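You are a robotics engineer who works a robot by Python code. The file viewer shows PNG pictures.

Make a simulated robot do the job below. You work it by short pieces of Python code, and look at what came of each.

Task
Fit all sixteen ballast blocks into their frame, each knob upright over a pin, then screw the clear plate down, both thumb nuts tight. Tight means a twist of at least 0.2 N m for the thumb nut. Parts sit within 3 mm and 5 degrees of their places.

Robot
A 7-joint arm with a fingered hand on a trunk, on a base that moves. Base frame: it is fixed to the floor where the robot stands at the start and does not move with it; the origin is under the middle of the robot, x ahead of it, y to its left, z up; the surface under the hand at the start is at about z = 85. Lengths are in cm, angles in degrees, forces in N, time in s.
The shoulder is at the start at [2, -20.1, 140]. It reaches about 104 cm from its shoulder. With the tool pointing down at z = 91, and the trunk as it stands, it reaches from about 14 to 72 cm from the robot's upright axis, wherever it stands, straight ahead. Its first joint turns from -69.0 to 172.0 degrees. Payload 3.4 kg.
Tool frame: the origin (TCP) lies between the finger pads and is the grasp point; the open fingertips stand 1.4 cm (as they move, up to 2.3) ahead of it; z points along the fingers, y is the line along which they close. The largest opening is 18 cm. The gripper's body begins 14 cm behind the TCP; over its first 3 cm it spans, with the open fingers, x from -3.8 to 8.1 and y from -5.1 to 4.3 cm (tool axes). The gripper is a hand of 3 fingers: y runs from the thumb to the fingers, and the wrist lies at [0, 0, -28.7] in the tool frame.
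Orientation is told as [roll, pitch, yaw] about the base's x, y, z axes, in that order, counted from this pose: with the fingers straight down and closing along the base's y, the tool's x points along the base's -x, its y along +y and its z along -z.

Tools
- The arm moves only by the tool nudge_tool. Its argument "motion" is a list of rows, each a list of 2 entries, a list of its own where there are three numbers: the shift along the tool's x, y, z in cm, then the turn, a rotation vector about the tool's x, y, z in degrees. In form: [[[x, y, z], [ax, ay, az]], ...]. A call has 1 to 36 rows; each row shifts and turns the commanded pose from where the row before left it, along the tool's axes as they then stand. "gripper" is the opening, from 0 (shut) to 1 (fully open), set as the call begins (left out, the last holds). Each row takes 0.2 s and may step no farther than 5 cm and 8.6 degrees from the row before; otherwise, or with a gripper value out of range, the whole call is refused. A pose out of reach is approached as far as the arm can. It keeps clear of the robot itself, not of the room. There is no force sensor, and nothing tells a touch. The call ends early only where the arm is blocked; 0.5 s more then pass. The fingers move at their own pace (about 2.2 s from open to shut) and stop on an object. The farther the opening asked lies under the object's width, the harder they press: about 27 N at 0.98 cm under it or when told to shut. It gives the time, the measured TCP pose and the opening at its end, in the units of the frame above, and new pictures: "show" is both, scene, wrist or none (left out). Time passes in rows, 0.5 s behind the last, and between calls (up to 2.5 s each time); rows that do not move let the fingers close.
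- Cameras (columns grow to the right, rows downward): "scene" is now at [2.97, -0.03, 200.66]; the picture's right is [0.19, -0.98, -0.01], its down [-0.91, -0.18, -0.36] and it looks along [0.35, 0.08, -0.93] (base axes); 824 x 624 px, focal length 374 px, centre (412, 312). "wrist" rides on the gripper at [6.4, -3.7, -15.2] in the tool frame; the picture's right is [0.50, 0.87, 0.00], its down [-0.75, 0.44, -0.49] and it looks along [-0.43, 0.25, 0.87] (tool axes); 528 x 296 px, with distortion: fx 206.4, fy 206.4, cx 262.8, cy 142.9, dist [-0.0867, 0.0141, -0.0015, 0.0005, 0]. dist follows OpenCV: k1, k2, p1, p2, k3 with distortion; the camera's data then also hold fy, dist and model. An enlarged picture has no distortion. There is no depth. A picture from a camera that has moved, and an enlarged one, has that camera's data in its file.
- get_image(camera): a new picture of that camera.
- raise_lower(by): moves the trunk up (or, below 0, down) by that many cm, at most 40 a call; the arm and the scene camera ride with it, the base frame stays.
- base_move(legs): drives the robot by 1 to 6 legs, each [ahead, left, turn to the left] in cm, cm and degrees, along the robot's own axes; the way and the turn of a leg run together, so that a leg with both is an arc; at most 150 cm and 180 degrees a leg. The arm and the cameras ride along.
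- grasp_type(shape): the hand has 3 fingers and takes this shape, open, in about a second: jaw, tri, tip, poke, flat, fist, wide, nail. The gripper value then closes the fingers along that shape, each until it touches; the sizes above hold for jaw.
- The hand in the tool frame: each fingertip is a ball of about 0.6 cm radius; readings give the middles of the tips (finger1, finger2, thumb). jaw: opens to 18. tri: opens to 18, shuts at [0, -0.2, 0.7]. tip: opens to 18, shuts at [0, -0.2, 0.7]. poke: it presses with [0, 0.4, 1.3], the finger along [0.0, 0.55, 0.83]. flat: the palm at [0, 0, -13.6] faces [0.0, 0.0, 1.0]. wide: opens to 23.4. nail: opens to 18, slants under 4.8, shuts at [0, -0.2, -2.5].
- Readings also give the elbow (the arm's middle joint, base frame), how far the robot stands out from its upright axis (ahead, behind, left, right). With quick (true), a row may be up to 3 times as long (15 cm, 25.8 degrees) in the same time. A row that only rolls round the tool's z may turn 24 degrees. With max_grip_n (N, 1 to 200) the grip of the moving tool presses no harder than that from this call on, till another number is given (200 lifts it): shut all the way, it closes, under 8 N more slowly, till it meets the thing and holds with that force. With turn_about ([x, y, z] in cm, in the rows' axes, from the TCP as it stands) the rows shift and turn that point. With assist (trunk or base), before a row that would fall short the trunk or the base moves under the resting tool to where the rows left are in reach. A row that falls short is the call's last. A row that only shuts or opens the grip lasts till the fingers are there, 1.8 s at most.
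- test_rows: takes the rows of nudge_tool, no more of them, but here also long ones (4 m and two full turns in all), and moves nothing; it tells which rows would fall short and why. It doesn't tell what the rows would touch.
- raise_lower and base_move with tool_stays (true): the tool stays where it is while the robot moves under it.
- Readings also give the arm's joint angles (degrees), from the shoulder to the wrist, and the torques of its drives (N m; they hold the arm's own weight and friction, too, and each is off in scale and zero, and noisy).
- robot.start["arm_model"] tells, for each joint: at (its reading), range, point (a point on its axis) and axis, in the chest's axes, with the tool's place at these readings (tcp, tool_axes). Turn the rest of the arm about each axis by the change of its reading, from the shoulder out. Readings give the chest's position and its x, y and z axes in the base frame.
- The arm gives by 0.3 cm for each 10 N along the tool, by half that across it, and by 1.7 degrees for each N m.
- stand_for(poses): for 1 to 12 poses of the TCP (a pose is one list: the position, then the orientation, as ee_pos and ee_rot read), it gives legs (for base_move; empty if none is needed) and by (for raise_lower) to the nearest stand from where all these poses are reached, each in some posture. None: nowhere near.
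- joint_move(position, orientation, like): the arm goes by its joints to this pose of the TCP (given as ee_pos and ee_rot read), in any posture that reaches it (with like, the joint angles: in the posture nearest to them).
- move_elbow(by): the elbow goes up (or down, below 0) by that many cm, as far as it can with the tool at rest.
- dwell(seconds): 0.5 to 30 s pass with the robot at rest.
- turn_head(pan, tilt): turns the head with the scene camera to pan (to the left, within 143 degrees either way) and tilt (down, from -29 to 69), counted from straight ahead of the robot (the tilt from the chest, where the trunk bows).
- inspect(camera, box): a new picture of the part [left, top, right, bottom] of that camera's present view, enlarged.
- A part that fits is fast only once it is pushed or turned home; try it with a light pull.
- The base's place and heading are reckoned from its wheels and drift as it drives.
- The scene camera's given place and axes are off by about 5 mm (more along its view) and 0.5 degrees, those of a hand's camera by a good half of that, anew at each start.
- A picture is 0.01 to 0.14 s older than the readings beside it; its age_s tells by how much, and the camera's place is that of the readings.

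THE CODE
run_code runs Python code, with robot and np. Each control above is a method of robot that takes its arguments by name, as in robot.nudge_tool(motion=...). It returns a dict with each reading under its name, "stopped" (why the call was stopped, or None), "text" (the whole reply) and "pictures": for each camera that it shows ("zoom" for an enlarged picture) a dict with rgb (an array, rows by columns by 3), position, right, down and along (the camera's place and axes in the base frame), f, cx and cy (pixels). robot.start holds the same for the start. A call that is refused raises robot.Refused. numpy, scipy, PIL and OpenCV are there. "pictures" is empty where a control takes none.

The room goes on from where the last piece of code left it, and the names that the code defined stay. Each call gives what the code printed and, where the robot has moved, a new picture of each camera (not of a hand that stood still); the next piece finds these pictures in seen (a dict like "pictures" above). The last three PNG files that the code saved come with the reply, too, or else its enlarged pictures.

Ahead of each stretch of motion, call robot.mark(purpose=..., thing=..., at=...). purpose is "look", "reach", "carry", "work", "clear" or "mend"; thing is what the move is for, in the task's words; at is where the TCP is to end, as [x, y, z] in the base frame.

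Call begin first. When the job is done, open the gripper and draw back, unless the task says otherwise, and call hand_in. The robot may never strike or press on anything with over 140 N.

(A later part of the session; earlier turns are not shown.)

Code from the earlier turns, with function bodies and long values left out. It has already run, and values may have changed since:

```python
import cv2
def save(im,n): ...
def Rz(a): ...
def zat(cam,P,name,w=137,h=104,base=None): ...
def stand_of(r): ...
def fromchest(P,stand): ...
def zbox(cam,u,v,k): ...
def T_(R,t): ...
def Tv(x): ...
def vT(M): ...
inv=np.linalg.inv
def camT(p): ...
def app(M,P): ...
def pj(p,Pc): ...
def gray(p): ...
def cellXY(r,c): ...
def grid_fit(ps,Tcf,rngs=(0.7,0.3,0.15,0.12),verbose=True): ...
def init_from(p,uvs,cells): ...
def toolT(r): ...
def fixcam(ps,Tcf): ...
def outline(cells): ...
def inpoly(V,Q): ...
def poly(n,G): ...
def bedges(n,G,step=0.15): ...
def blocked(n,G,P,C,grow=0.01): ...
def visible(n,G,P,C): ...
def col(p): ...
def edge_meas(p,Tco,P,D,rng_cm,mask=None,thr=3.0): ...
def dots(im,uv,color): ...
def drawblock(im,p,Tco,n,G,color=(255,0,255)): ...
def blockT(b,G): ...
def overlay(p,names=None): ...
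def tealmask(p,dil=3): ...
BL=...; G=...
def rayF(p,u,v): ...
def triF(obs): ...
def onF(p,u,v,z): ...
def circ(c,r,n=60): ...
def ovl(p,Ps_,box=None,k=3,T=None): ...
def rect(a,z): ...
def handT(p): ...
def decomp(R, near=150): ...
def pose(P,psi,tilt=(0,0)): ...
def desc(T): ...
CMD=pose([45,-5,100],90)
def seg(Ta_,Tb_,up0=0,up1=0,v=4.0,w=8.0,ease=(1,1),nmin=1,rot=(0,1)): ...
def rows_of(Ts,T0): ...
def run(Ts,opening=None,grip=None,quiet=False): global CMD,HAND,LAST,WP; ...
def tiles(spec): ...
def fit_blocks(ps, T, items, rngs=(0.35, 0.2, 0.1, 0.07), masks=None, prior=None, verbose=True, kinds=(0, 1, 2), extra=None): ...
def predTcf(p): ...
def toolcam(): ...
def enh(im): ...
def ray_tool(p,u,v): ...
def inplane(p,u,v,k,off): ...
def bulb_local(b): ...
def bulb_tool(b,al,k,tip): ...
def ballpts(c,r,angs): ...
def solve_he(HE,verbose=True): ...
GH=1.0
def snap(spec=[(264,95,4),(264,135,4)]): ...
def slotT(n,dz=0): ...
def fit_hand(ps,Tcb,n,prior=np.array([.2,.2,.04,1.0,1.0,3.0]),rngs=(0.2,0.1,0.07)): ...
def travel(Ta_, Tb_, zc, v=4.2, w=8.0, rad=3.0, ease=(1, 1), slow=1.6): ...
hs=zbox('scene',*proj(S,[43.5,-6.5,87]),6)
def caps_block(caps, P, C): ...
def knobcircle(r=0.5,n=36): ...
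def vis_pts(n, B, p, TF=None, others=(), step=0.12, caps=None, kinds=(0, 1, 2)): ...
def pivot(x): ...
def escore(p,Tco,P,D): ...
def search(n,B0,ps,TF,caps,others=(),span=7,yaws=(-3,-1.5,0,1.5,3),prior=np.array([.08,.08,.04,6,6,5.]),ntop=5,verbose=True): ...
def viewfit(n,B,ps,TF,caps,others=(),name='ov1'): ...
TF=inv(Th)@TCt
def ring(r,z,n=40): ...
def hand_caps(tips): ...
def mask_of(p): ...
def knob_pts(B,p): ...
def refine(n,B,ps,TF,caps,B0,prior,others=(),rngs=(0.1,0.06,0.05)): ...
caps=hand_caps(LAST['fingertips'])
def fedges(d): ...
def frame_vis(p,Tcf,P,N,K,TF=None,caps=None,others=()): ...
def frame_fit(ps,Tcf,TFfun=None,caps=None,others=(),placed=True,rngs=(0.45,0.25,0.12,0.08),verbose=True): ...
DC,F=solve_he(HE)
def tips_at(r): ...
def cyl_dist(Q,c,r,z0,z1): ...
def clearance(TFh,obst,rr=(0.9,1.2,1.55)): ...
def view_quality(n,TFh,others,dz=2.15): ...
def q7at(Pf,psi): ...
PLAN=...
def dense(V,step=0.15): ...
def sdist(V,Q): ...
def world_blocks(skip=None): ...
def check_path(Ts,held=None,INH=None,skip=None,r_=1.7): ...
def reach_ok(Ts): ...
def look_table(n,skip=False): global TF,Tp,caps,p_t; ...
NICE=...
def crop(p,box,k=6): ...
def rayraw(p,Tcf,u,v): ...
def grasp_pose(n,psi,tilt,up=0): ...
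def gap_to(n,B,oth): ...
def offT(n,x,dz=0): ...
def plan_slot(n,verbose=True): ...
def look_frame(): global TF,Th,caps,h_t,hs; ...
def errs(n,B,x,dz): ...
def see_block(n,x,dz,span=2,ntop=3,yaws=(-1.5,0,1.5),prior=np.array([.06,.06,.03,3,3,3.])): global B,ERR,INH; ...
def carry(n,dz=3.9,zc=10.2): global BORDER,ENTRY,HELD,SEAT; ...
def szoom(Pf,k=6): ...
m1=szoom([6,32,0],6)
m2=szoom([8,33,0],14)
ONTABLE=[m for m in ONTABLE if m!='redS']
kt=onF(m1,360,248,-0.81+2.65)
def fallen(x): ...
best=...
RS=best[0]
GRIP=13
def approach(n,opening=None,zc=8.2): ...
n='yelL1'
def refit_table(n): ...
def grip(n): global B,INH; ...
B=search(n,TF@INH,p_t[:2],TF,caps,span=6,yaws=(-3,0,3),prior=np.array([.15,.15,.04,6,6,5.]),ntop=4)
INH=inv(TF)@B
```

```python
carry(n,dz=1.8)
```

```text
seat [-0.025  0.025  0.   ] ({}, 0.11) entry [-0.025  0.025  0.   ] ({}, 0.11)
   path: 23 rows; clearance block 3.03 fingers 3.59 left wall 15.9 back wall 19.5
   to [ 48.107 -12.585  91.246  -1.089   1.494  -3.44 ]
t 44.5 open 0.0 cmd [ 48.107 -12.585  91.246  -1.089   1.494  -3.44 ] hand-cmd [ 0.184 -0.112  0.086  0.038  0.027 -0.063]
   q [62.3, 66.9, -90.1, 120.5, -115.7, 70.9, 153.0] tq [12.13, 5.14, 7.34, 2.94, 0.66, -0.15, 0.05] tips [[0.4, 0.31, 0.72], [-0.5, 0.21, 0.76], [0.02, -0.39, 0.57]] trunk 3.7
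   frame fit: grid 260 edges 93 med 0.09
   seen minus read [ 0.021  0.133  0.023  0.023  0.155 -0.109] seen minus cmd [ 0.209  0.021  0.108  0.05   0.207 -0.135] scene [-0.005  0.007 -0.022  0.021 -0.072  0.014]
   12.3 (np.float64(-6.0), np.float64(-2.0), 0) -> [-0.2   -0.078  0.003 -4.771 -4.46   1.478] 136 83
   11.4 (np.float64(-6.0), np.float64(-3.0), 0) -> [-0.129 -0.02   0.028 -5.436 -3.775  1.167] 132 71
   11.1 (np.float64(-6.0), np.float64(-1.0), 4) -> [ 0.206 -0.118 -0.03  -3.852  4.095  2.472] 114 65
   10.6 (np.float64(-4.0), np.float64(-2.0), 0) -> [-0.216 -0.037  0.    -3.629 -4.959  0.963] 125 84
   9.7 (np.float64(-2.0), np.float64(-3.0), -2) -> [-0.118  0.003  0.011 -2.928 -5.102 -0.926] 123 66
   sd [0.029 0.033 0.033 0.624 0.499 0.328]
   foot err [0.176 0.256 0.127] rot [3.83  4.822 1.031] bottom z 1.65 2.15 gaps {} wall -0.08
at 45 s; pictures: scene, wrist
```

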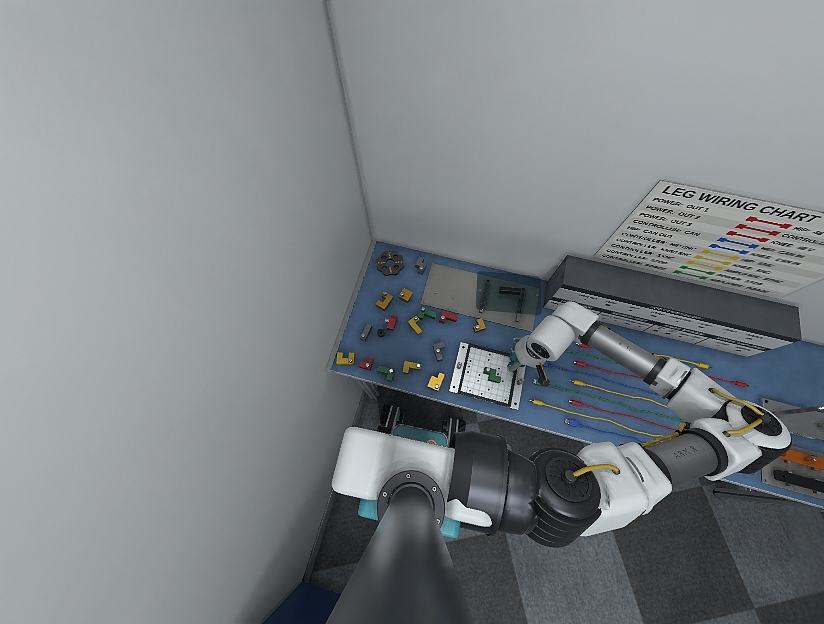

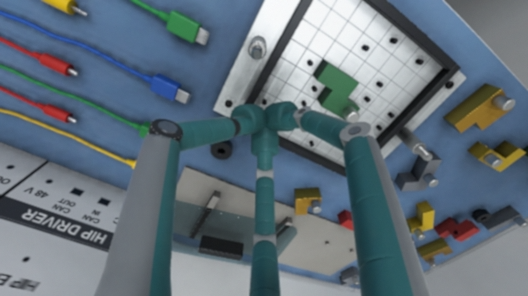

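```python
HELD=False
m1=szoom([6,28,0],6);m1['Tcf']=hs['Tcf'];save(overlay(m1,ONTABLE),'ov1')
m2=szoom([10,26,0],14);m2['Tcf']=hs['Tcf'];save(m2['rgb'],'ov2')
C0=pose([51.932,21.629,90.133],140.264,(0.205,-0.058))
Ts=travel(C0,CMD,F[2,3]+10.2)
for T,r_ in zip(Ts,rows_of(Ts,C0)): print(np.round(desc(T),1),np.round(r_[0],2),np.round(r_[1],2))
```

```text
[ 51.9  21.6  91.  140.3   0.2  -0.1] [-0.   -0.   -0.85] [-0. -0.  0.]
[ 51.9  21.6  92.7 140.3   0.2  -0.1] [-0.   -0.01 -1.69] [-0. -0.  0.]
[ 51.8  20.6  94.9 136.    0.2  -0.2] [ 0.57  0.86 -2.26] [0.1  0.05 4.26]
[ 51.6  18.7  95.7 128.3   0.3  -0.3] [ 1.15  1.49 -0.77] [0.18 0.07 7.74]
[ 51.4  16.8  96.  120.5   0.4  -0.5] [ 1.34  1.32 -0.28] [0.19 0.05 7.74]
[ 51.2  15.   96.  112.8   0.5  -0.7] [ 1.51  1.13 -0.08] [0.2  0.02 7.74]
[ 51.   13.1  96.  105.    0.5  -0.9] [ 1.65  0.92 -0.02] [ 0.2  -0.01  7.74]
[50.8 11.2 96.  97.3  0.6 -1.1] [ 1.76  0.69 -0.02] [ 0.2  -0.03  7.74]
[50.6  9.4 96.  89.5  0.7 -1.3] [ 1.83  0.45 -0.02] [ 0.19 -0.06  7.74]
[50.3  7.5 96.  81.8  0.7 -1.5] [ 1.88  0.19 -0.03] [ 0.18 -0.08  7.74]
[50.1  5.6 96.  74.   0.8 -1.6] [ 1.89 -0.06 -0.03] [ 0.17 -0.11  7.74]
[49.9  3.7 96.  66.3  0.9 -1.8] [ 1.86 -0.31 -0.03] [ 0.15 -0.13  7.74]
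[49.7  1.9 96.  58.6  0.9 -2. ] [ 1.8  -0.56 -0.04] [ 0.13 -0.15  7.74]
[49.5 -0.  96.  50.8  1.  -2.2] [ 1.71 -0.8  -0.04] [ 0.11 -0.16  7.74]
[49.3 -1.9 96.  43.1  1.1 -2.4] [ 1.58 -1.02 -0.04] [ 0.09 -0.18  7.74]
[49.1 -3.8 96.  35.3  1.2 -2.6] [ 1.43 -1.23 -0.04] [ 0.06 -0.19  7.74]
[48.9 -5.6 96.  27.6  1.2 -2.8] [ 1.25 -1.41 -0.05] [ 0.04 -0.2   7.74]
[48.7 -7.5 96.  19.8  1.3 -2.9] [ 1.05 -1.56 -0.01] [ 0.01 -0.2   7.74]
[48.5 -9.4 95.7 12.1  1.4 -3.1] [ 0.84 -1.69  0.18] [-0.02 -0.2   7.74]
[ 48.3 -11.3  95.1   4.3   1.4  -3.3] [ 0.63 -1.8   0.58] [-0.04 -0.19  7.74]
[ 48.1 -12.6  93.4  -1.    1.5  -3.4] [ 0.34 -1.3   1.64] [-0.04 -0.13  5.3 ]
[ 48.1 -12.6  92.   -1.1   1.5  -3.4] [ 0.09 -0.07  1.45] [-0.   -0.    0.13]
[ 48.1 -12.6  91.2  -1.1   1.5  -3.4] [ 0.04 -0.02  0.72] [ 0.  0. -0.]
at 45 s; pictures: ov1.png, ov2.png
```

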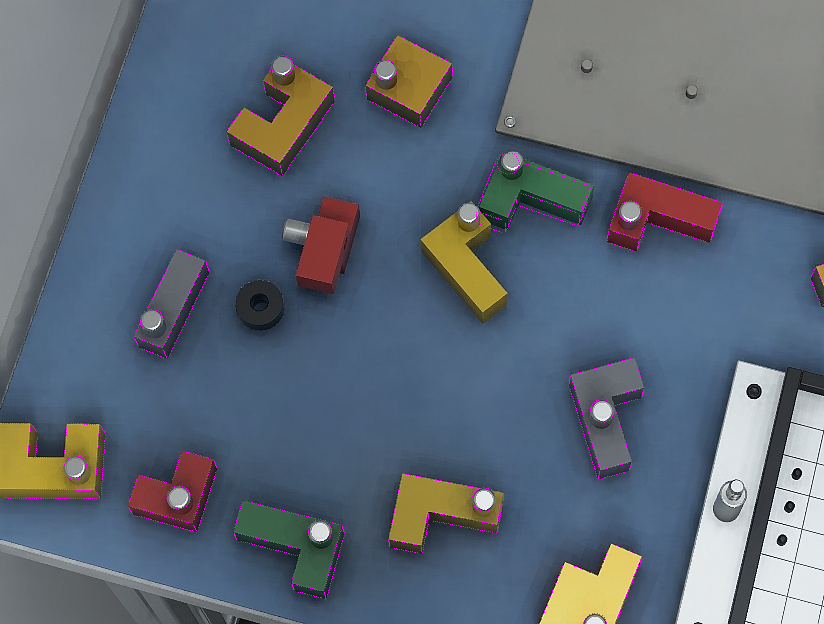

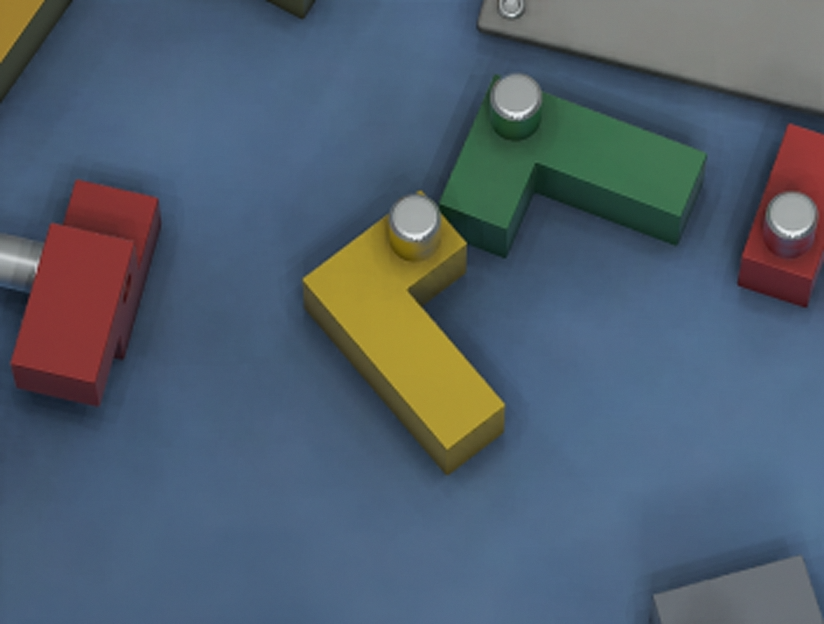

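```python
def refit_scene(n,ps,guess,yaws=(-6,-3,0,3,6)):
    out=[]
    for a in yaws:
        B0=blockT([guess[0],guess[1],guess[2]+a],G);out.append(refine(n,B0,ps,None,None,B0,np.array([.5,.5,.002,.02,.02,6.]),rngs=(.3,.2,.1,.06)))
    Bq=max(out,key=lambda o:o[2]);BL[n]=np.array([*Bq[0][:2,3],np.degrees(np.arctan2(Bq[0][1,0],Bq[0][0,0]))]);print(n,BL[n],Bq[1:3])
k=onF(m2,414,216,G['zt']+1.4);refit_scene('yelL1',[m1,m2],[k[0],k[1],-39])
k=onF(m2,516,95,G['zt']+1.4);refit_scene('greenL1',[m1,m2],[k[0],k[1],-8])
ONTABLE.append('yelL1');save(overlay(m2,ONTABLE),'ov1')
GH=0.75
def approach(n,opening=None,zc=8.2,purpose="reach"):
    psi,tilt=PLAN[n];Ts=travel(CMD,F@grasp_pose(n,psi,tilt,1.0),F[2,3]+zc,rad=2.6)
    c,w=check_path(Ts,skip=n,r_=1.6)
    assert c>0.1 and w>0.8 and reach_ok(Ts)
    robot.mark(purpose=purpose,thing=NICE[n]+" ballast block",at=[float(x) for x in (F@grasp_pose(n,psi,tilt))[:3,3]])
    run(Ts,opening=opening);look_table(n);refit_table(n)
approach(n,2.4,purpose="mend")
```

```text
yelL1 [ 11.389  26.285 -35.879] (404, np.int64(382))
greenL1 [14.887 24.815 -6.972] (288, np.int64(265))
   path: 22 rows; clearance block 9.00 fingers 1.82 left wall 17.4 back wall 16.5
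t 49.4 open 2.37 cmd [ 54.937  19.956  89.429 140.232  -0.003  -0.029] hand-cmd [ 0.     0.157 -0.076  0.156 -0.017 -0.103]
   q [73.5, 12.5, -100.1, 84.1, -105.5, 75.3, 28.8] tq [21.12, -1.14, 8.92, 2.58, 0.63, -0.21, 0.04] tips [[1.59, 0.9, 0.69], [-1.52, 0.94, 0.79], [0.04, -1.9, 0.72]] trunk 3.7
n 897 med 0.3 inl 0.8
   seen minus read [-0.017 -0.02   0.143  0.102 -0.03  -0.001] seen minus cmd [-0.019  0.139  0.067  0.246 -0.092 -0.117]
   block vs map [-0.003 -0.003  0.     0.004 -0.005  0.031] (285, np.int64(227))
at 49 s; pictures: scene, wrist, ov1.png, ov2.png
```

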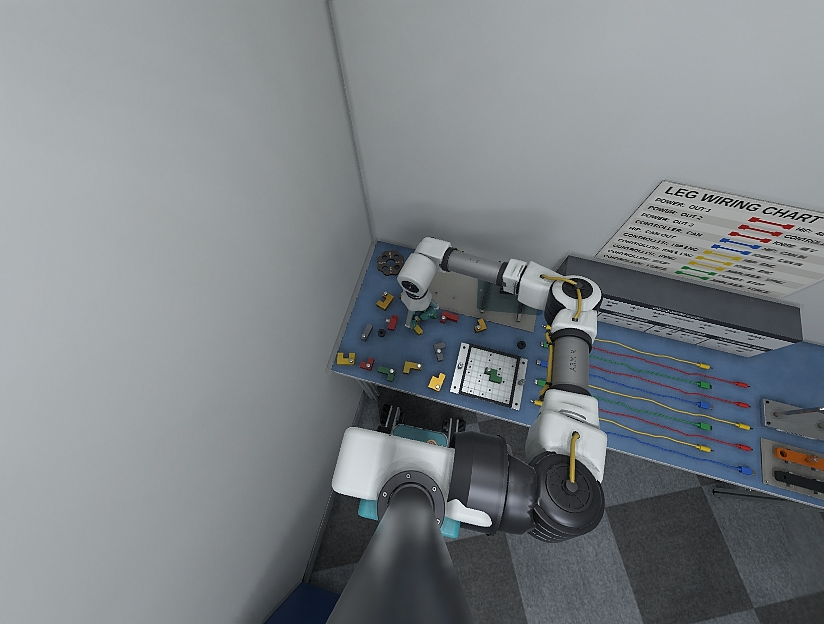

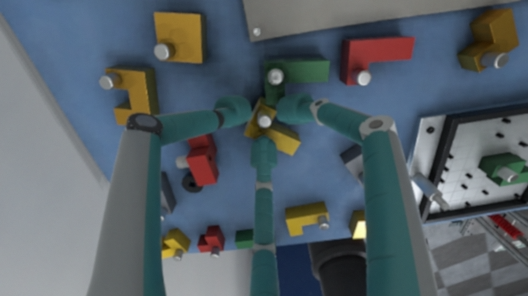

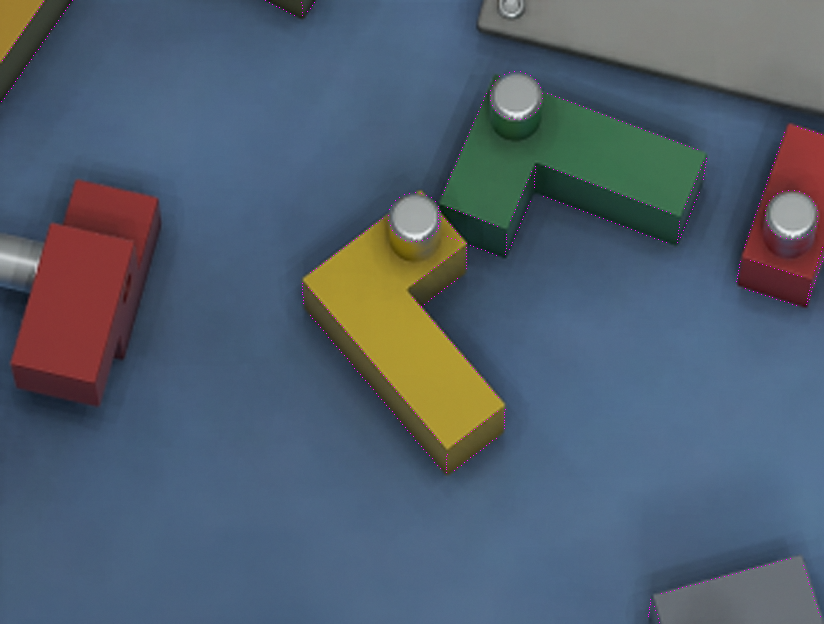

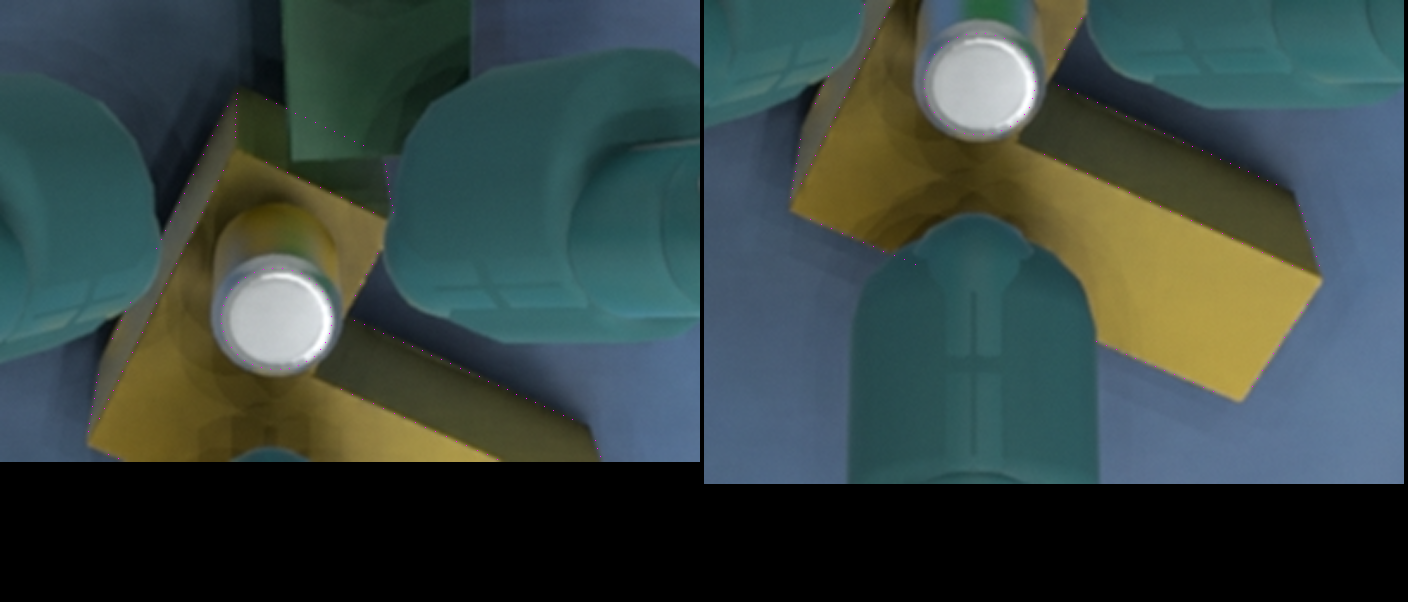

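```python
GRIP=7
grip(n)
def hang(n,span=5,yaws=(-3,0,3),ntop=3):
    global B,INH
    look_table(n,skip=True)
    B=search(n,TF@INH,p_t[:2],TF,caps,span=span,yaws=yaws,prior=np.array([.15,.15,.06,6,6,5.]),ntop=ntop)
    INH=inv(TF)@B;V=poly(n,G);zs=app(B,np.c_[V,V[:,0]*0-G['H']])[:,2]+0.81
    print('grip point in tool',app(INH,[0,0,GH]),'knob axis in tool',np.degrees(INH[:2,2]),'tilt',np.degrees(B[:2,2]),'over bench',zs.min().round(2),zs.max().round(2));viewfit(n,B,p_t[:2],TF,caps)
robot.mark(purpose="mend",thing="first yellow L ballast block, trying the grip",at=[float(x) for x in CMD[:3,3]+[-0.3,0.2,0.7]])
run(seg(CMD,T_(np.eye(3),[-0.3,0.2,0.7])@CMD,v=0.5,nmin=2,ease=(0,0)))
hang(n,7)
```

```text
t 51.5 open 0.89 cmd [ 54.95   19.818  88.396 139.987   0.088   0.088] hand-cmd [ 0.022  0.223 -0.103 -0.032  0.016 -0.167]
   q [72.6, 12.6, -100.4, 83.4, -106.1, 74.4, 28.8] tq [20.73, -1.21, 8.68, 1.75, 0.59, 0.08, 0.08] tips [[0.82, 0.45, 0.76], [-0.81, 0.52, 0.72], [0.02, -1.06, 0.71]] trunk 3.7
n 546 med 0.23 inl 0.82
   seen minus read [-0.049 -0.137  0.127  0.028 -0.012  0.041] seen minus cmd [-0.029  0.088  0.024 -0.016 -0.04  -0.138]
   sd [0.013 0.007 0.026 0.154 0.156 0.111]
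   moved by grip [ 0.015 -0.011  0.032  0.152 -0.193 -0.162] grip point in tool [-0.009 -0.133  0.668]
t 52.4 open 0.84 cmd [ 54.65   20.018  89.096 139.987   0.088   0.088] hand-cmd [ 0.049 -0.045 -0.129 -0.115 -0.126 -0.112]
   q [73.0, 12.6, -100.3, 84.2, -106.0, 74.9, 29.5] tq [22.64, -1.16, 9.61, 2.25, 0.91, 0.02, 0.11] tips [[0.82, 0.45, 0.76], [-0.83, 0.47, 0.81], [0.02, -1.06, 0.71]] trunk 3.7
n 563 med 0.22 inl 0.81
   seen minus read [-0.009  0.022  0.013  0.136  0.114  0.015] seen minus cmd [ 0.037 -0.02  -0.116  0.009 -0.056 -0.108]
   31.1 (np.float64(4.0), np.float64(-6.0), 0) -> [ 0.002  0.008 -0.015  3.951 -5.345  0.916] 155 145
   31.1 (np.float64(4.0), np.float64(-7.0), 0) -> [ 0.002  0.008 -0.015  3.95  -5.345  0.916] 155 145
   29.0 (np.float64(5.0), np.float64(-6.0), 0) -> [ 0.002  0.008 -0.015  3.95  -5.345  0.916] 155 145
   sd [0.015 0.008 0.025 0.141 0.179 0.107]
grip point in tool [-0.008 -0.141  0.684] knob axis in tool [-5.187  4.478] tilt [-6.844 -0.104] over bench 0.02 0.73
at 52 s; pictures: scene, wrist, ov1.png
```

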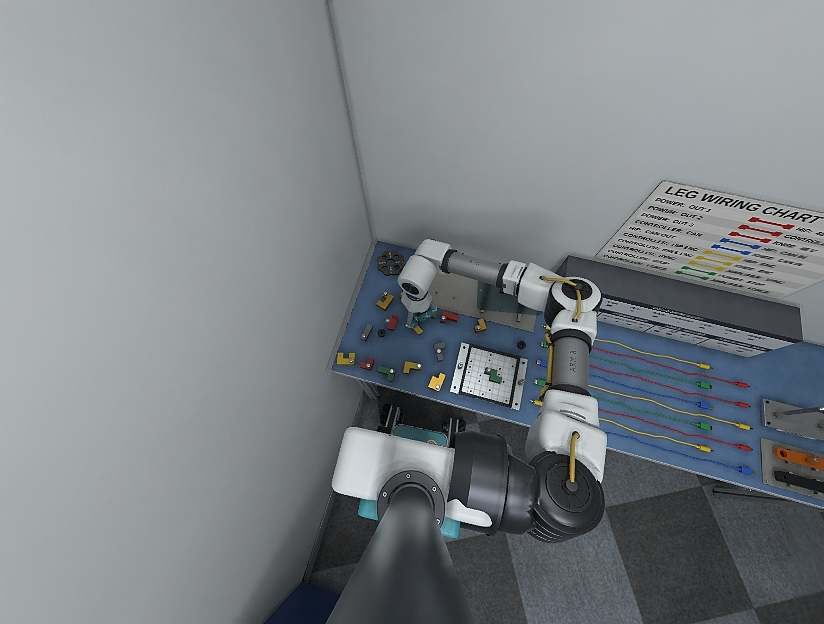

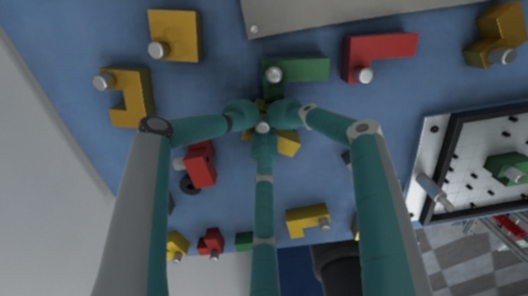

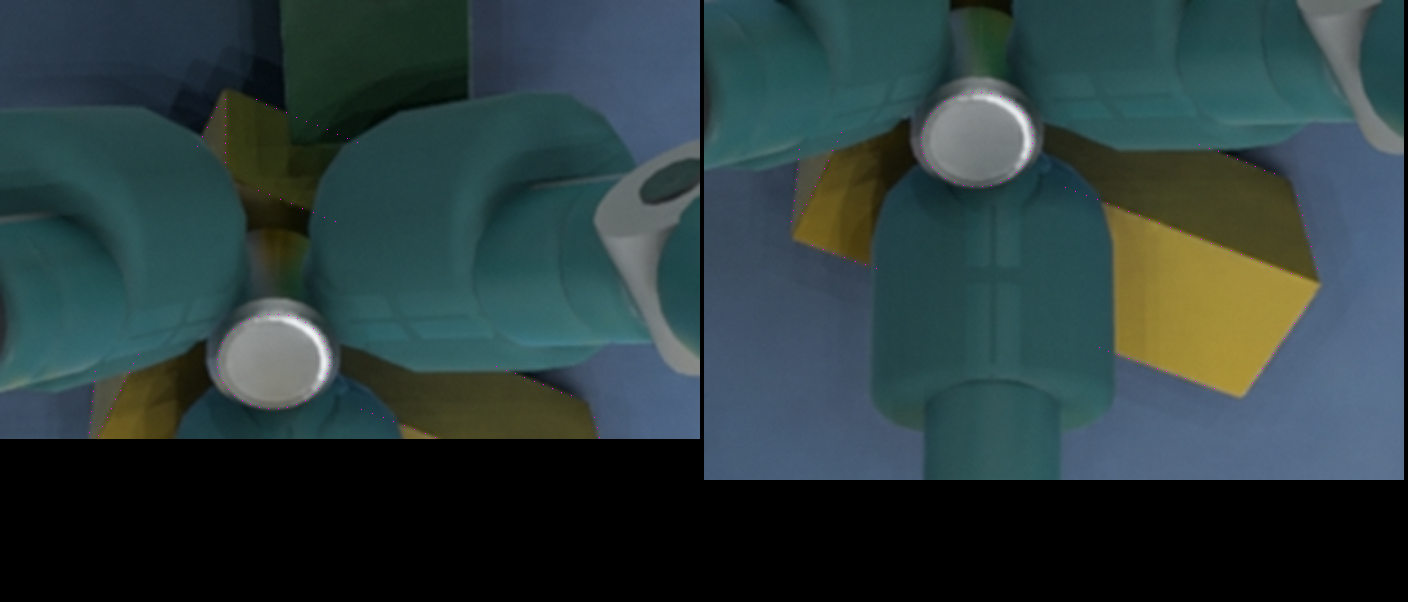

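```python
run(seg(CMD,T_(np.eye(3),[0,0,-0.82])@CMD,v=0.5,nmin=2,ease=(0,0)),quiet=True)
run([CMD],opening=0,grip=200)
INH=inv(TF)@T_(Rz(BL[n][2]),[*B[:2,3],G['zt']+0.72])
GH=0.65
hang(n,3)
```

```text
t 53.7 open 0.95 cmd [ 54.65   20.018  88.276 139.987   0.088   0.088] hand-cmd [ 0.06   0.046  0.031 -0.047 -0.053 -0.118]
   q [72.5, 12.4, -100.4, 83.5, -106.2, 74.5, 29.2] tq [20.2, -1.75, 8.11, 2.22, 0.93, 0.06, 0.01] tips [[0.71, 0.4, 0.56], [-0.71, 0.46, 0.68], [-0.01, -1.1, 0.53]] trunk 3.7
n 527 med 0.23 inl 0.83
   seen minus read [ 0.011 -0.021  0.081  0.039  0.059  0.025] seen minus cmd [ 0.068  0.027  0.112 -0.02  -0.038 -0.105]
   31.6 (np.float64(-1.0), np.float64(0.0), 3) -> [-0.05  -0.074 -0.037  0.211 -0.853  2.517] 152 140
   31.3 (np.float64(-2.0), np.float64(0.0), 3) -> [-0.049 -0.074 -0.037  0.216 -0.851  2.514] 153 141
   30.9 (np.float64(0.0), np.float64(0.0), 3) -> [-0.05  -0.074 -0.037  0.211 -0.853  2.517] 152 140
   sd [0.013 0.007 0.026 0.171 0.159 0.106]
grip point in tool [ 0.016 -0.123  0.677] knob axis in tool [-0.855  0.277] tilt [-0.82   0.288] over bench 0.03 0.1
at 54 s; pictures: scene, wrist, ov1.png
```

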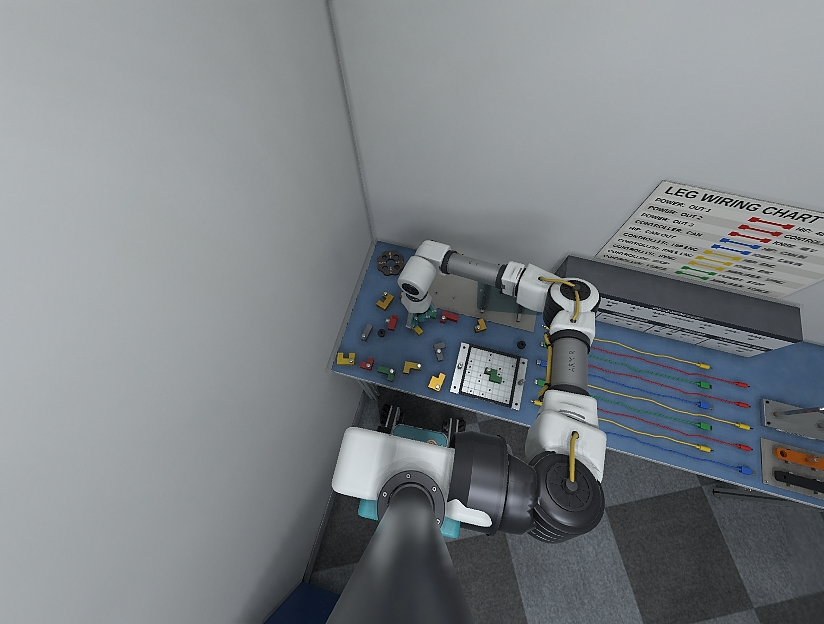

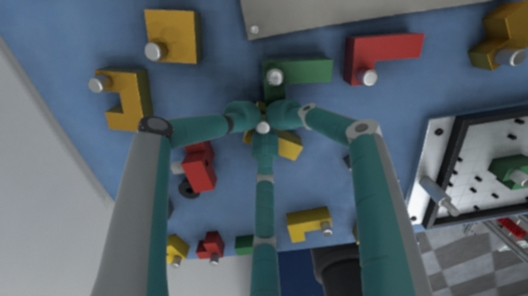

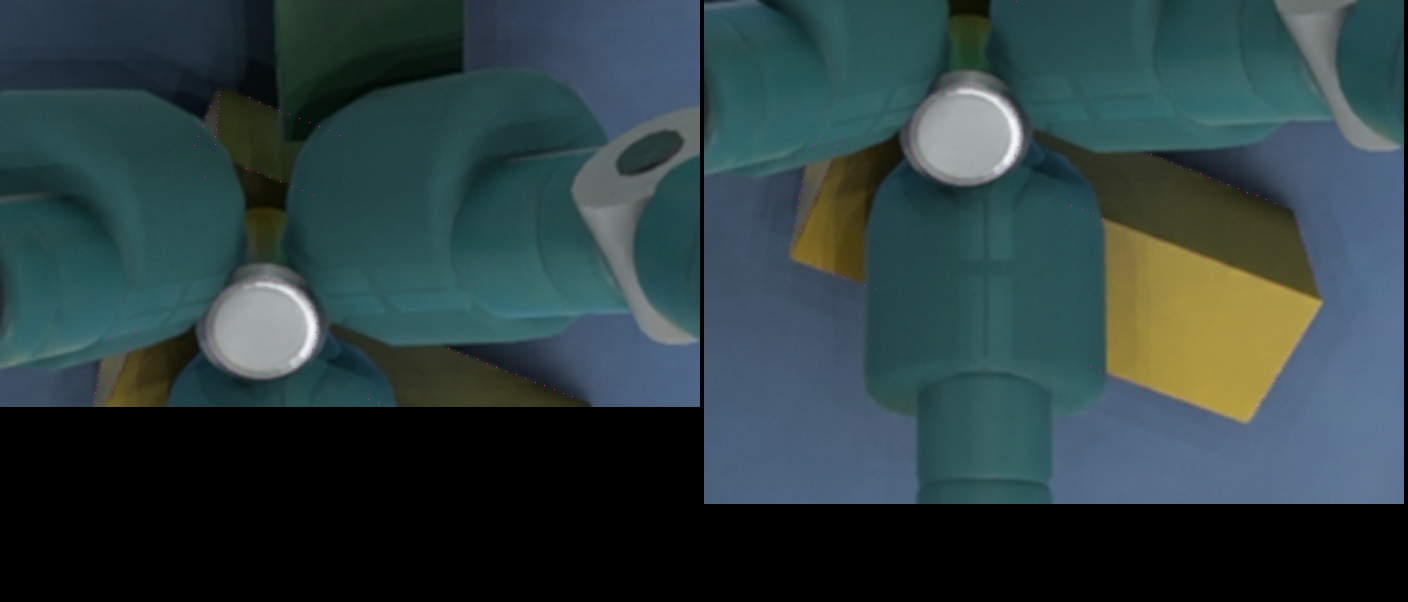

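```python
robot.mark(purpose="carry",thing=NICE[n]+" ballast block",at=[float(x) for x in (F@slotT(n)@inv(INH))[:3,3]])
z0=desc(CMD)[2];tg=pose([*app(F,[4.0,25.0,0])[:2],z0+1.3],85)
Ts=travel(CMD,tg,z0+1.3,rad=1.2);check_path(Ts,n,INH)
run(Ts)
BLs=BL[n].copy();BL[n]=np.array([4.0,25.0,BL[n][2]-55])
hang(n,6)
```

```text
path: 10 rows; clearance block 2.54 fingers 2.20 left wall 17.6 back wall 16.9
t 56.2 open 0.99 cmd [47.618 18.718 89.576 85.     0.     0.   ] hand-cmd [ 0.18  -0.076 -0.025  0.296 -0.287 -0.122]
   q [68.2, 15.5, -96.4, 97.1, -113.0, 81.3, 93.5] tq [19.42, -1.81, 9.28, 3.57, 0.9, 0.01, 0.04] tips [[0.71, 0.4, 0.56], [-0.71, 0.46, 0.68], [0.09, -0.93, 0.7]] trunk 3.7
n 512 med 0.32 inl 0.77
   seen minus read [ 0.027  0.13   0.044  0.032 -0.005  0.065] seen minus cmd [ 0.207  0.056  0.018  0.316 -0.328 -0.027]
   31.7 (np.float64(4.0), np.float64(-1.0), 0) -> [-0.023 -0.006  0.004  3.685 -2.173 -0.8  ] 159 152
   30.5 (np.float64(3.0), np.float64(-1.0), 0) -> [-0.023 -0.006  0.004  3.685 -2.169 -0.801] 158 152
   29.7 (np.float64(3.0), np.float64(0.0), 0) -> [-0.023 -0.006  0.004  3.685 -2.169 -0.801] 158 152
   sd [0.013 0.007 0.023 0.134 0.15  0.093]
grip point in tool [-0.006 -0.114  0.673] knob axis in tool [-2.589  4.179] tilt [-3.94   3.261] over bench 0.86 1.42
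at 56 s; pictures: scene, wrist, ov1.png
```

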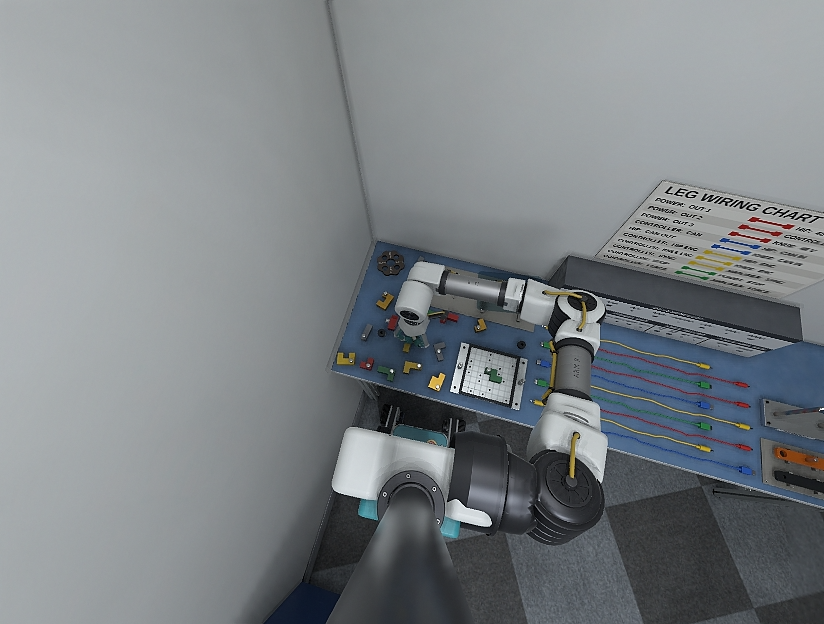

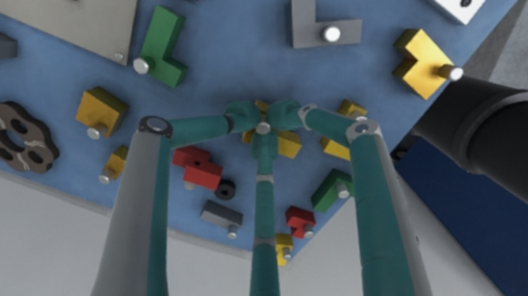

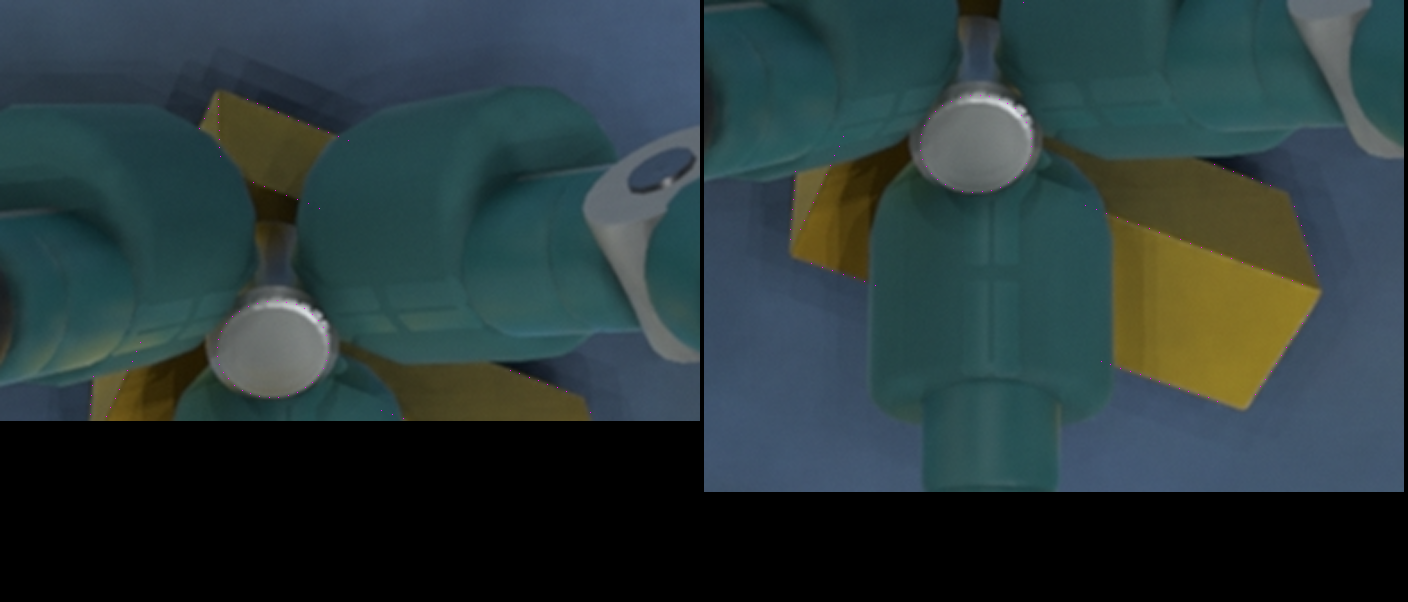

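```python
tg=pose([*app(F,[3.5,24.0,0])[:2],z0+2.2],5)
Ts=seg(CMD,tg,w=8);check_path(Ts,n,INH)
run(Ts)
hang(n,4)
```

```text
path: 13 rows; clearance block 4.79 fingers 4.89 left wall 17.8 back wall 26.5
t 59.2 open 0.96 cmd [47.122 17.716 90.476  5.     0.     0.   ] hand-cmd [-0.006 -0.013 -0.013  0.13   0.177  0.004]
   q [59.9, 18.1, -86.0, 100.6, -119.4, 89.5, 170.5] tq [18.87, -1.5, 9.2, 4.52, 0.8, 0.02, 0.11] tips [[0.61, 0.39, 0.55], [-0.8, 0.52, 0.67], [0.01, -0.95, 0.58]] trunk 3.7
n 593 med 0.28 inl 0.88
   seen minus read [ 0.13   0.117  0.104  0.135  0.058 -0.235] seen minus cmd [ 0.128  0.105  0.091  0.253  0.257 -0.192]
   27.7 (np.float64(0.0), np.float64(0.0), -3) -> [-0.024  0.023 -0.014 -0.273 -1.105 -2.072] 153 139
   27.3 (np.float64(1.0), np.float64(-2.0), -3) -> [-0.024  0.023 -0.014 -0.276 -1.109 -2.074] 153 139
   27.3 (np.float64(1.0), np.float64(-1.0), -3) -> [-0.024  0.023 -0.014 -0.275 -1.108 -2.074] 153 139
   sd [0.013 0.008 0.024 0.136 0.158 0.098]
grip point in tool [-0.032 -0.136  0.687] knob axis in tool [-3.712  4.002] tilt [3.186 4.052] over bench 1.82 2.38
at 59 s; pictures: scene, wrist, ov1.png
```

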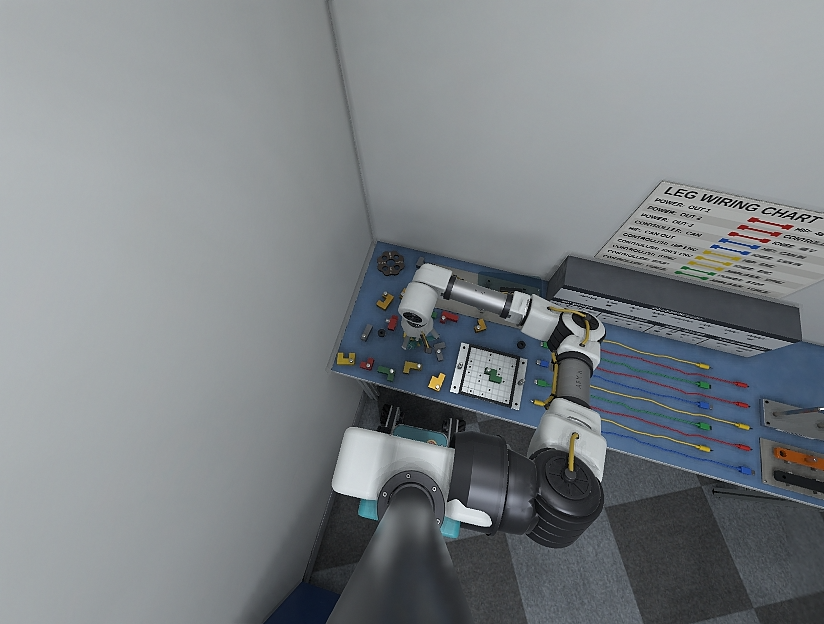

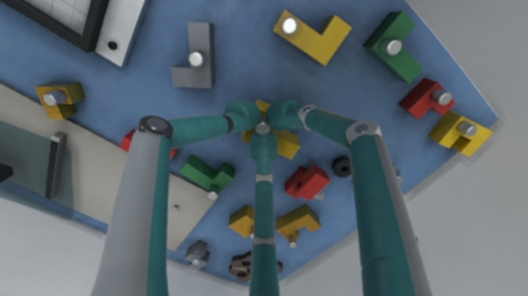

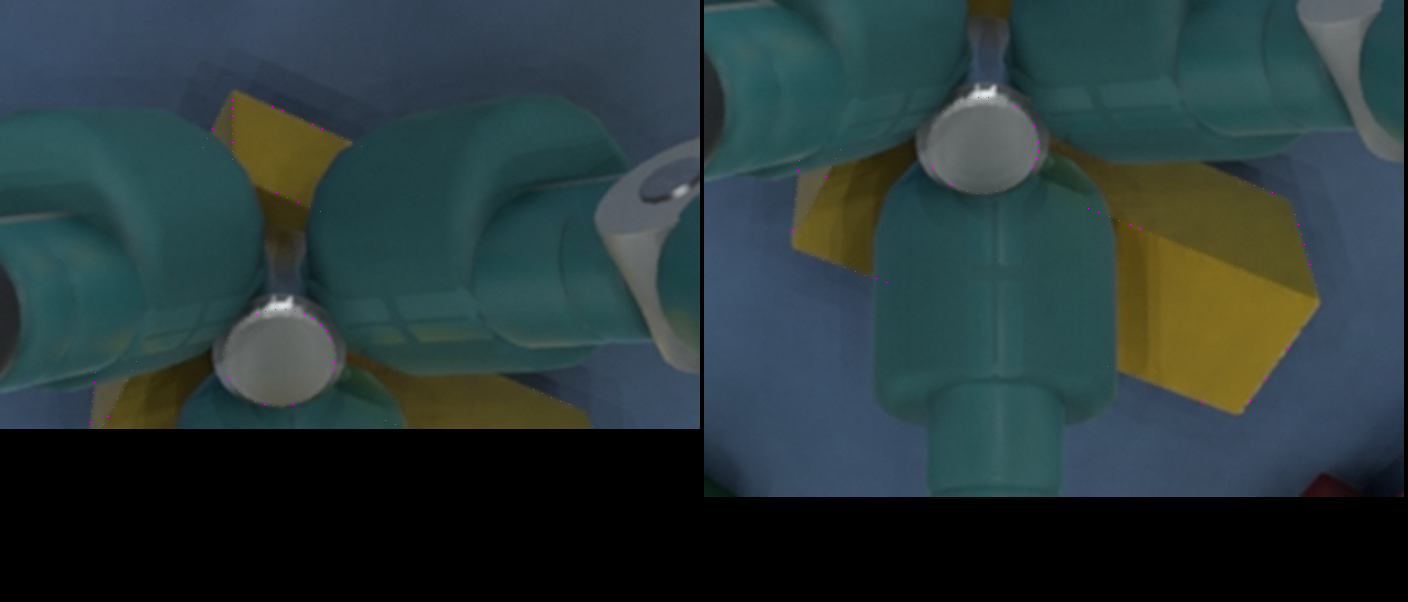

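```python
def carry(n,dz=3.9,zc=9.8,v=3.2,w=6.5,pre=None):
    global SEAT,ENTRY,BORDER,HELD
    SEAT,ENTRY,BORDER=plan_slot(n);HELD=True
    I_=INH if pre is None else pre
    tgt=F@offT(n,ENTRY,dz)@inv(I_);Ts=travel(CMD,tgt,F[2,3]+zc,v=v,w=w,slow=2.0)
    c,w=check_path(Ts,n,I_);print('   to',desc(tgt))
    assert c>0.25 and w>0.8 and reach_ok(Ts)
    if n in ONTABLE: ONTABLE.remove(n)
    robot.mark(purpose="carry",thing=NICE[n]+" ballast block",at=[float(x) for x in (F@slotT(n)@inv(I_))[:3,3]])
    run(Ts)
    if LAST['opening']<0.4: print('EMPTY HAND');HELD=False;return False
    globals()['INH']=I_
    see_block(n,ENTRY,dz,span=6,ntop=5,yaws=(-4,-2,0,2,4),prior=np.array([.12,.12,.04,6,6,5.]));print('   grip point',app(INH,[0,0,GH]),'axis in tool',np.degrees(INH[:2,2]));return True
carry(n,dz=1.8)
```

```text
seat [-0.025  0.025  0.   ] ({}, 0.11) entry [-0.025  0.025  0.   ] ({}, 0.11)
   path: 17 rows; clearance block 3.11 fingers 3.45 left wall 20.7 back wall 27.2
   to [ 48.147 -12.462  90.923  -3.778   3.751  -4.003]
t 63.1 open 0.95 cmd [ 48.147 -12.462  90.923  -3.778   3.751  -4.003] hand-cmd [ 0.182  0.15   0.105  0.192 -0.226 -0.089]
   q [53.7, 68.0, -81.1, 120.6, -116.7, 70.7, 153.0] tq [12.02, 7.04, 7.9, 4.01, 0.79, -0.13, 0.16] tips [[0.72, 0.3, 0.59], [-0.84, 0.33, 0.64], [0.01, -0.95, 0.58]] trunk 3.7
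   frame fit: grid 252 edges 79 med 0.09
   seen minus read [-0.025 -0.051 -0.03  -0.043  0.067 -0.083] seen minus cmd [ 0.161  0.099  0.076  0.139 -0.131 -0.134] scene [-0.003  0.008 -0.021  0.019 -0.061  0.012]
   57.7 (np.float64(0.0), np.float64(-1.0), 0) -> [-0.001  0.038 -0.053 -0.967 -0.339  0.822] 227 210
   56.9 (np.float64(1.0), np.float64(0.0), 0) -> [-0.001  0.038 -0.053 -0.966 -0.339  0.822] 227 210
   56.5 (np.float64(0.0), np.float64(-2.0), 0) -> [-0.001  0.038 -0.053 -0.967 -0.339  0.822] 227 210
   56.1 (np.float64(0.0), np.float64(0.0), 0) -> [-0.001  0.038 -0.053 -0.967 -0.339  0.822] 227 210
   55.8 (np.float64(1.0), np.float64(-1.0), 0) -> [-0.001  0.038 -0.053 -0.967 -0.339  0.822] 227 210
   sd [0.011 0.006 0.018 0.165 0.175 0.11 ]
   foot err [0.155 0.096 0.024] rot [0.825 0.199 0.952] bottom z 1.8 1.88 gaps {} wall -0.06
   grip point [-0.032 -0.177  0.737] axis in tool [-4.126  3.066]
at 63 s; pictures: scene, wrist
```

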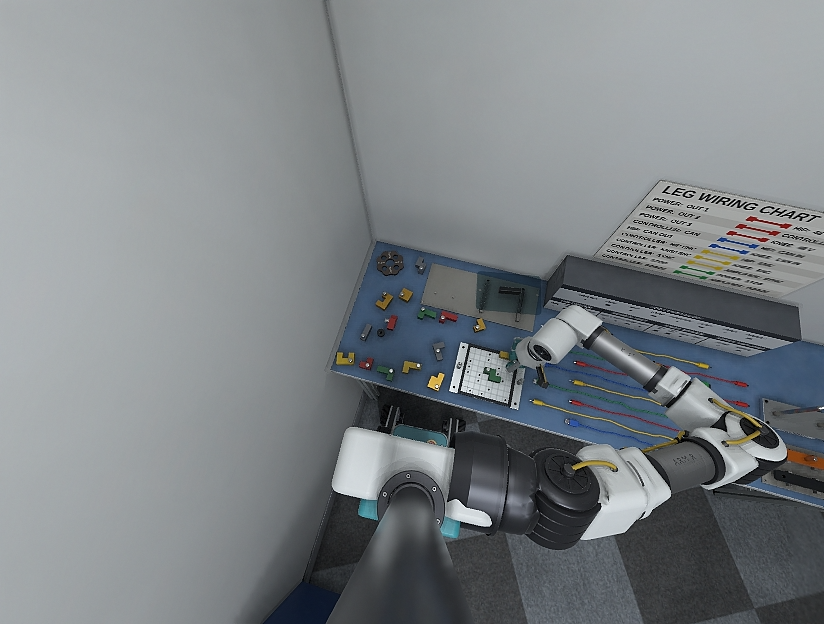

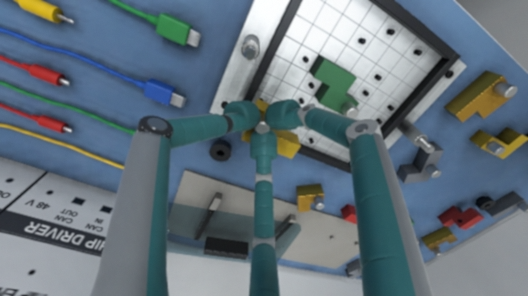

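```python
def viewfit(n,B,ps,TF,caps,others=(),name='ov1'):
    ims=[]
    for p in ps:
        P,D,K=vis_pts(n,B,p,TF,others,0.08,caps);V=poly(n,G);c=pj(p,app(p['Tcf']@B,np.vstack([np.c_[V,V[:,0]*0+z] for z in (0,-2)]+[[0,0,1.4]])))
        H,W=p['rgb'].shape[:2];m=0.8*p['f']/app(p['Tcf']@B,[0,0,0])[2]
        box=[max(0,c[:,0].min()-m),max(0,c[:,1].min()-m),min(W,c[:,0].max()+m),min(H,c[:,1].max()+m)]
        if box[2]-box[0]<10 or box[3]-box[1]<10: continue
        k=min(400/(int(box[3])-int(box[1])),460/(int(box[2])-int(box[0])));im=ovl(p,[P,knobcircle()[0]],box,k,p['Tcf']@B);im=cv2.copyMakeBorder(im,0,max(0,402-im.shape[0]),0,4,0);ims.append(im[:402])
    save(np.hstack(ims),name)
ELOG=[]
def lower(n,pts,keep=1.0,v=0.7):
    # pts: [(offset, dz), ...] for the block; the arm's present error is taken off by the share keep
    e0=desc(TF)-desc(inv(F)@CMD);C0=CMD.copy();q0=LAST['joint angles'];Ts=[];prev=CMD
    for x,dz in pts:
        w_=desc(offT(n,x,dz)@inv(INH))-keep*e0-(1-keep)*EMEAN;T=F@pose(w_[:3],w_[3],w_[4:]);Ts+=seg(prev,T,v=v,w=3,ease=(0,0));prev=T
    run(Ts,quiet=True);print('t',LAST['time_s'],'open',LAST['opening'],'q',LAST['joint angles'],'tq',LAST['joint torques'])
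    see_block(n,*pts[-1]);ELOG.append(dict(C=[C0]+Ts,q0=q0,q1=LAST['joint angles'],e0=e0,e1=desc(TF)-desc(inv(F)@CMD),dz=pts[-1][1]))
EMEAN=np.array([0.06,0.04,0,0,0,0])
SEAT=np.array([0.04,-0.02,0])
lower(n,[((-.2,.2,0),1.3),((-.18,.18,0),0.75)])
```

```text
t 64.2 open 0.9 q [52.6, 67.4, -81.5, 120.4, -118.5, 70.4, 154.9] tq [12.0, 6.96, 7.78, 3.67, 0.82, -0.24, 0.09]
   frame fit: grid 263 edges 139 med 0.12
   seen minus read [ 0.004  0.052  0.076  0.029  0.096 -0.137] seen minus cmd [0.125 0.049 0.051 0.085 0.272 0.036] scene [-0.002  0.014 -0.021  0.037 -0.062  0.015]
   57.0 (np.float64(-1.0), np.float64(0.0), 0) -> [-0.002  0.003 -0.005 -0.189  0.295  0.024] 197 182
   56.9 (np.float64(-1.0), np.float64(1.0), 0) -> [-0.002  0.003 -0.005 -0.189  0.296  0.024] 197 182
   56.8 (np.float64(0.0), np.float64(0.0), 0) -> [-0.002  0.003 -0.005 -0.188  0.294  0.023] 198 181
   sd [0.01  0.006 0.018 0.18  0.189 0.124]
   foot err [-0.031 -0.02  -0.031] rot [ 0.595 -0.124 -0.011] bottom z 0.71 0.77 gaps {} wall 0.25
at 64 s; pictures: scene, wrist, ov1.png
```

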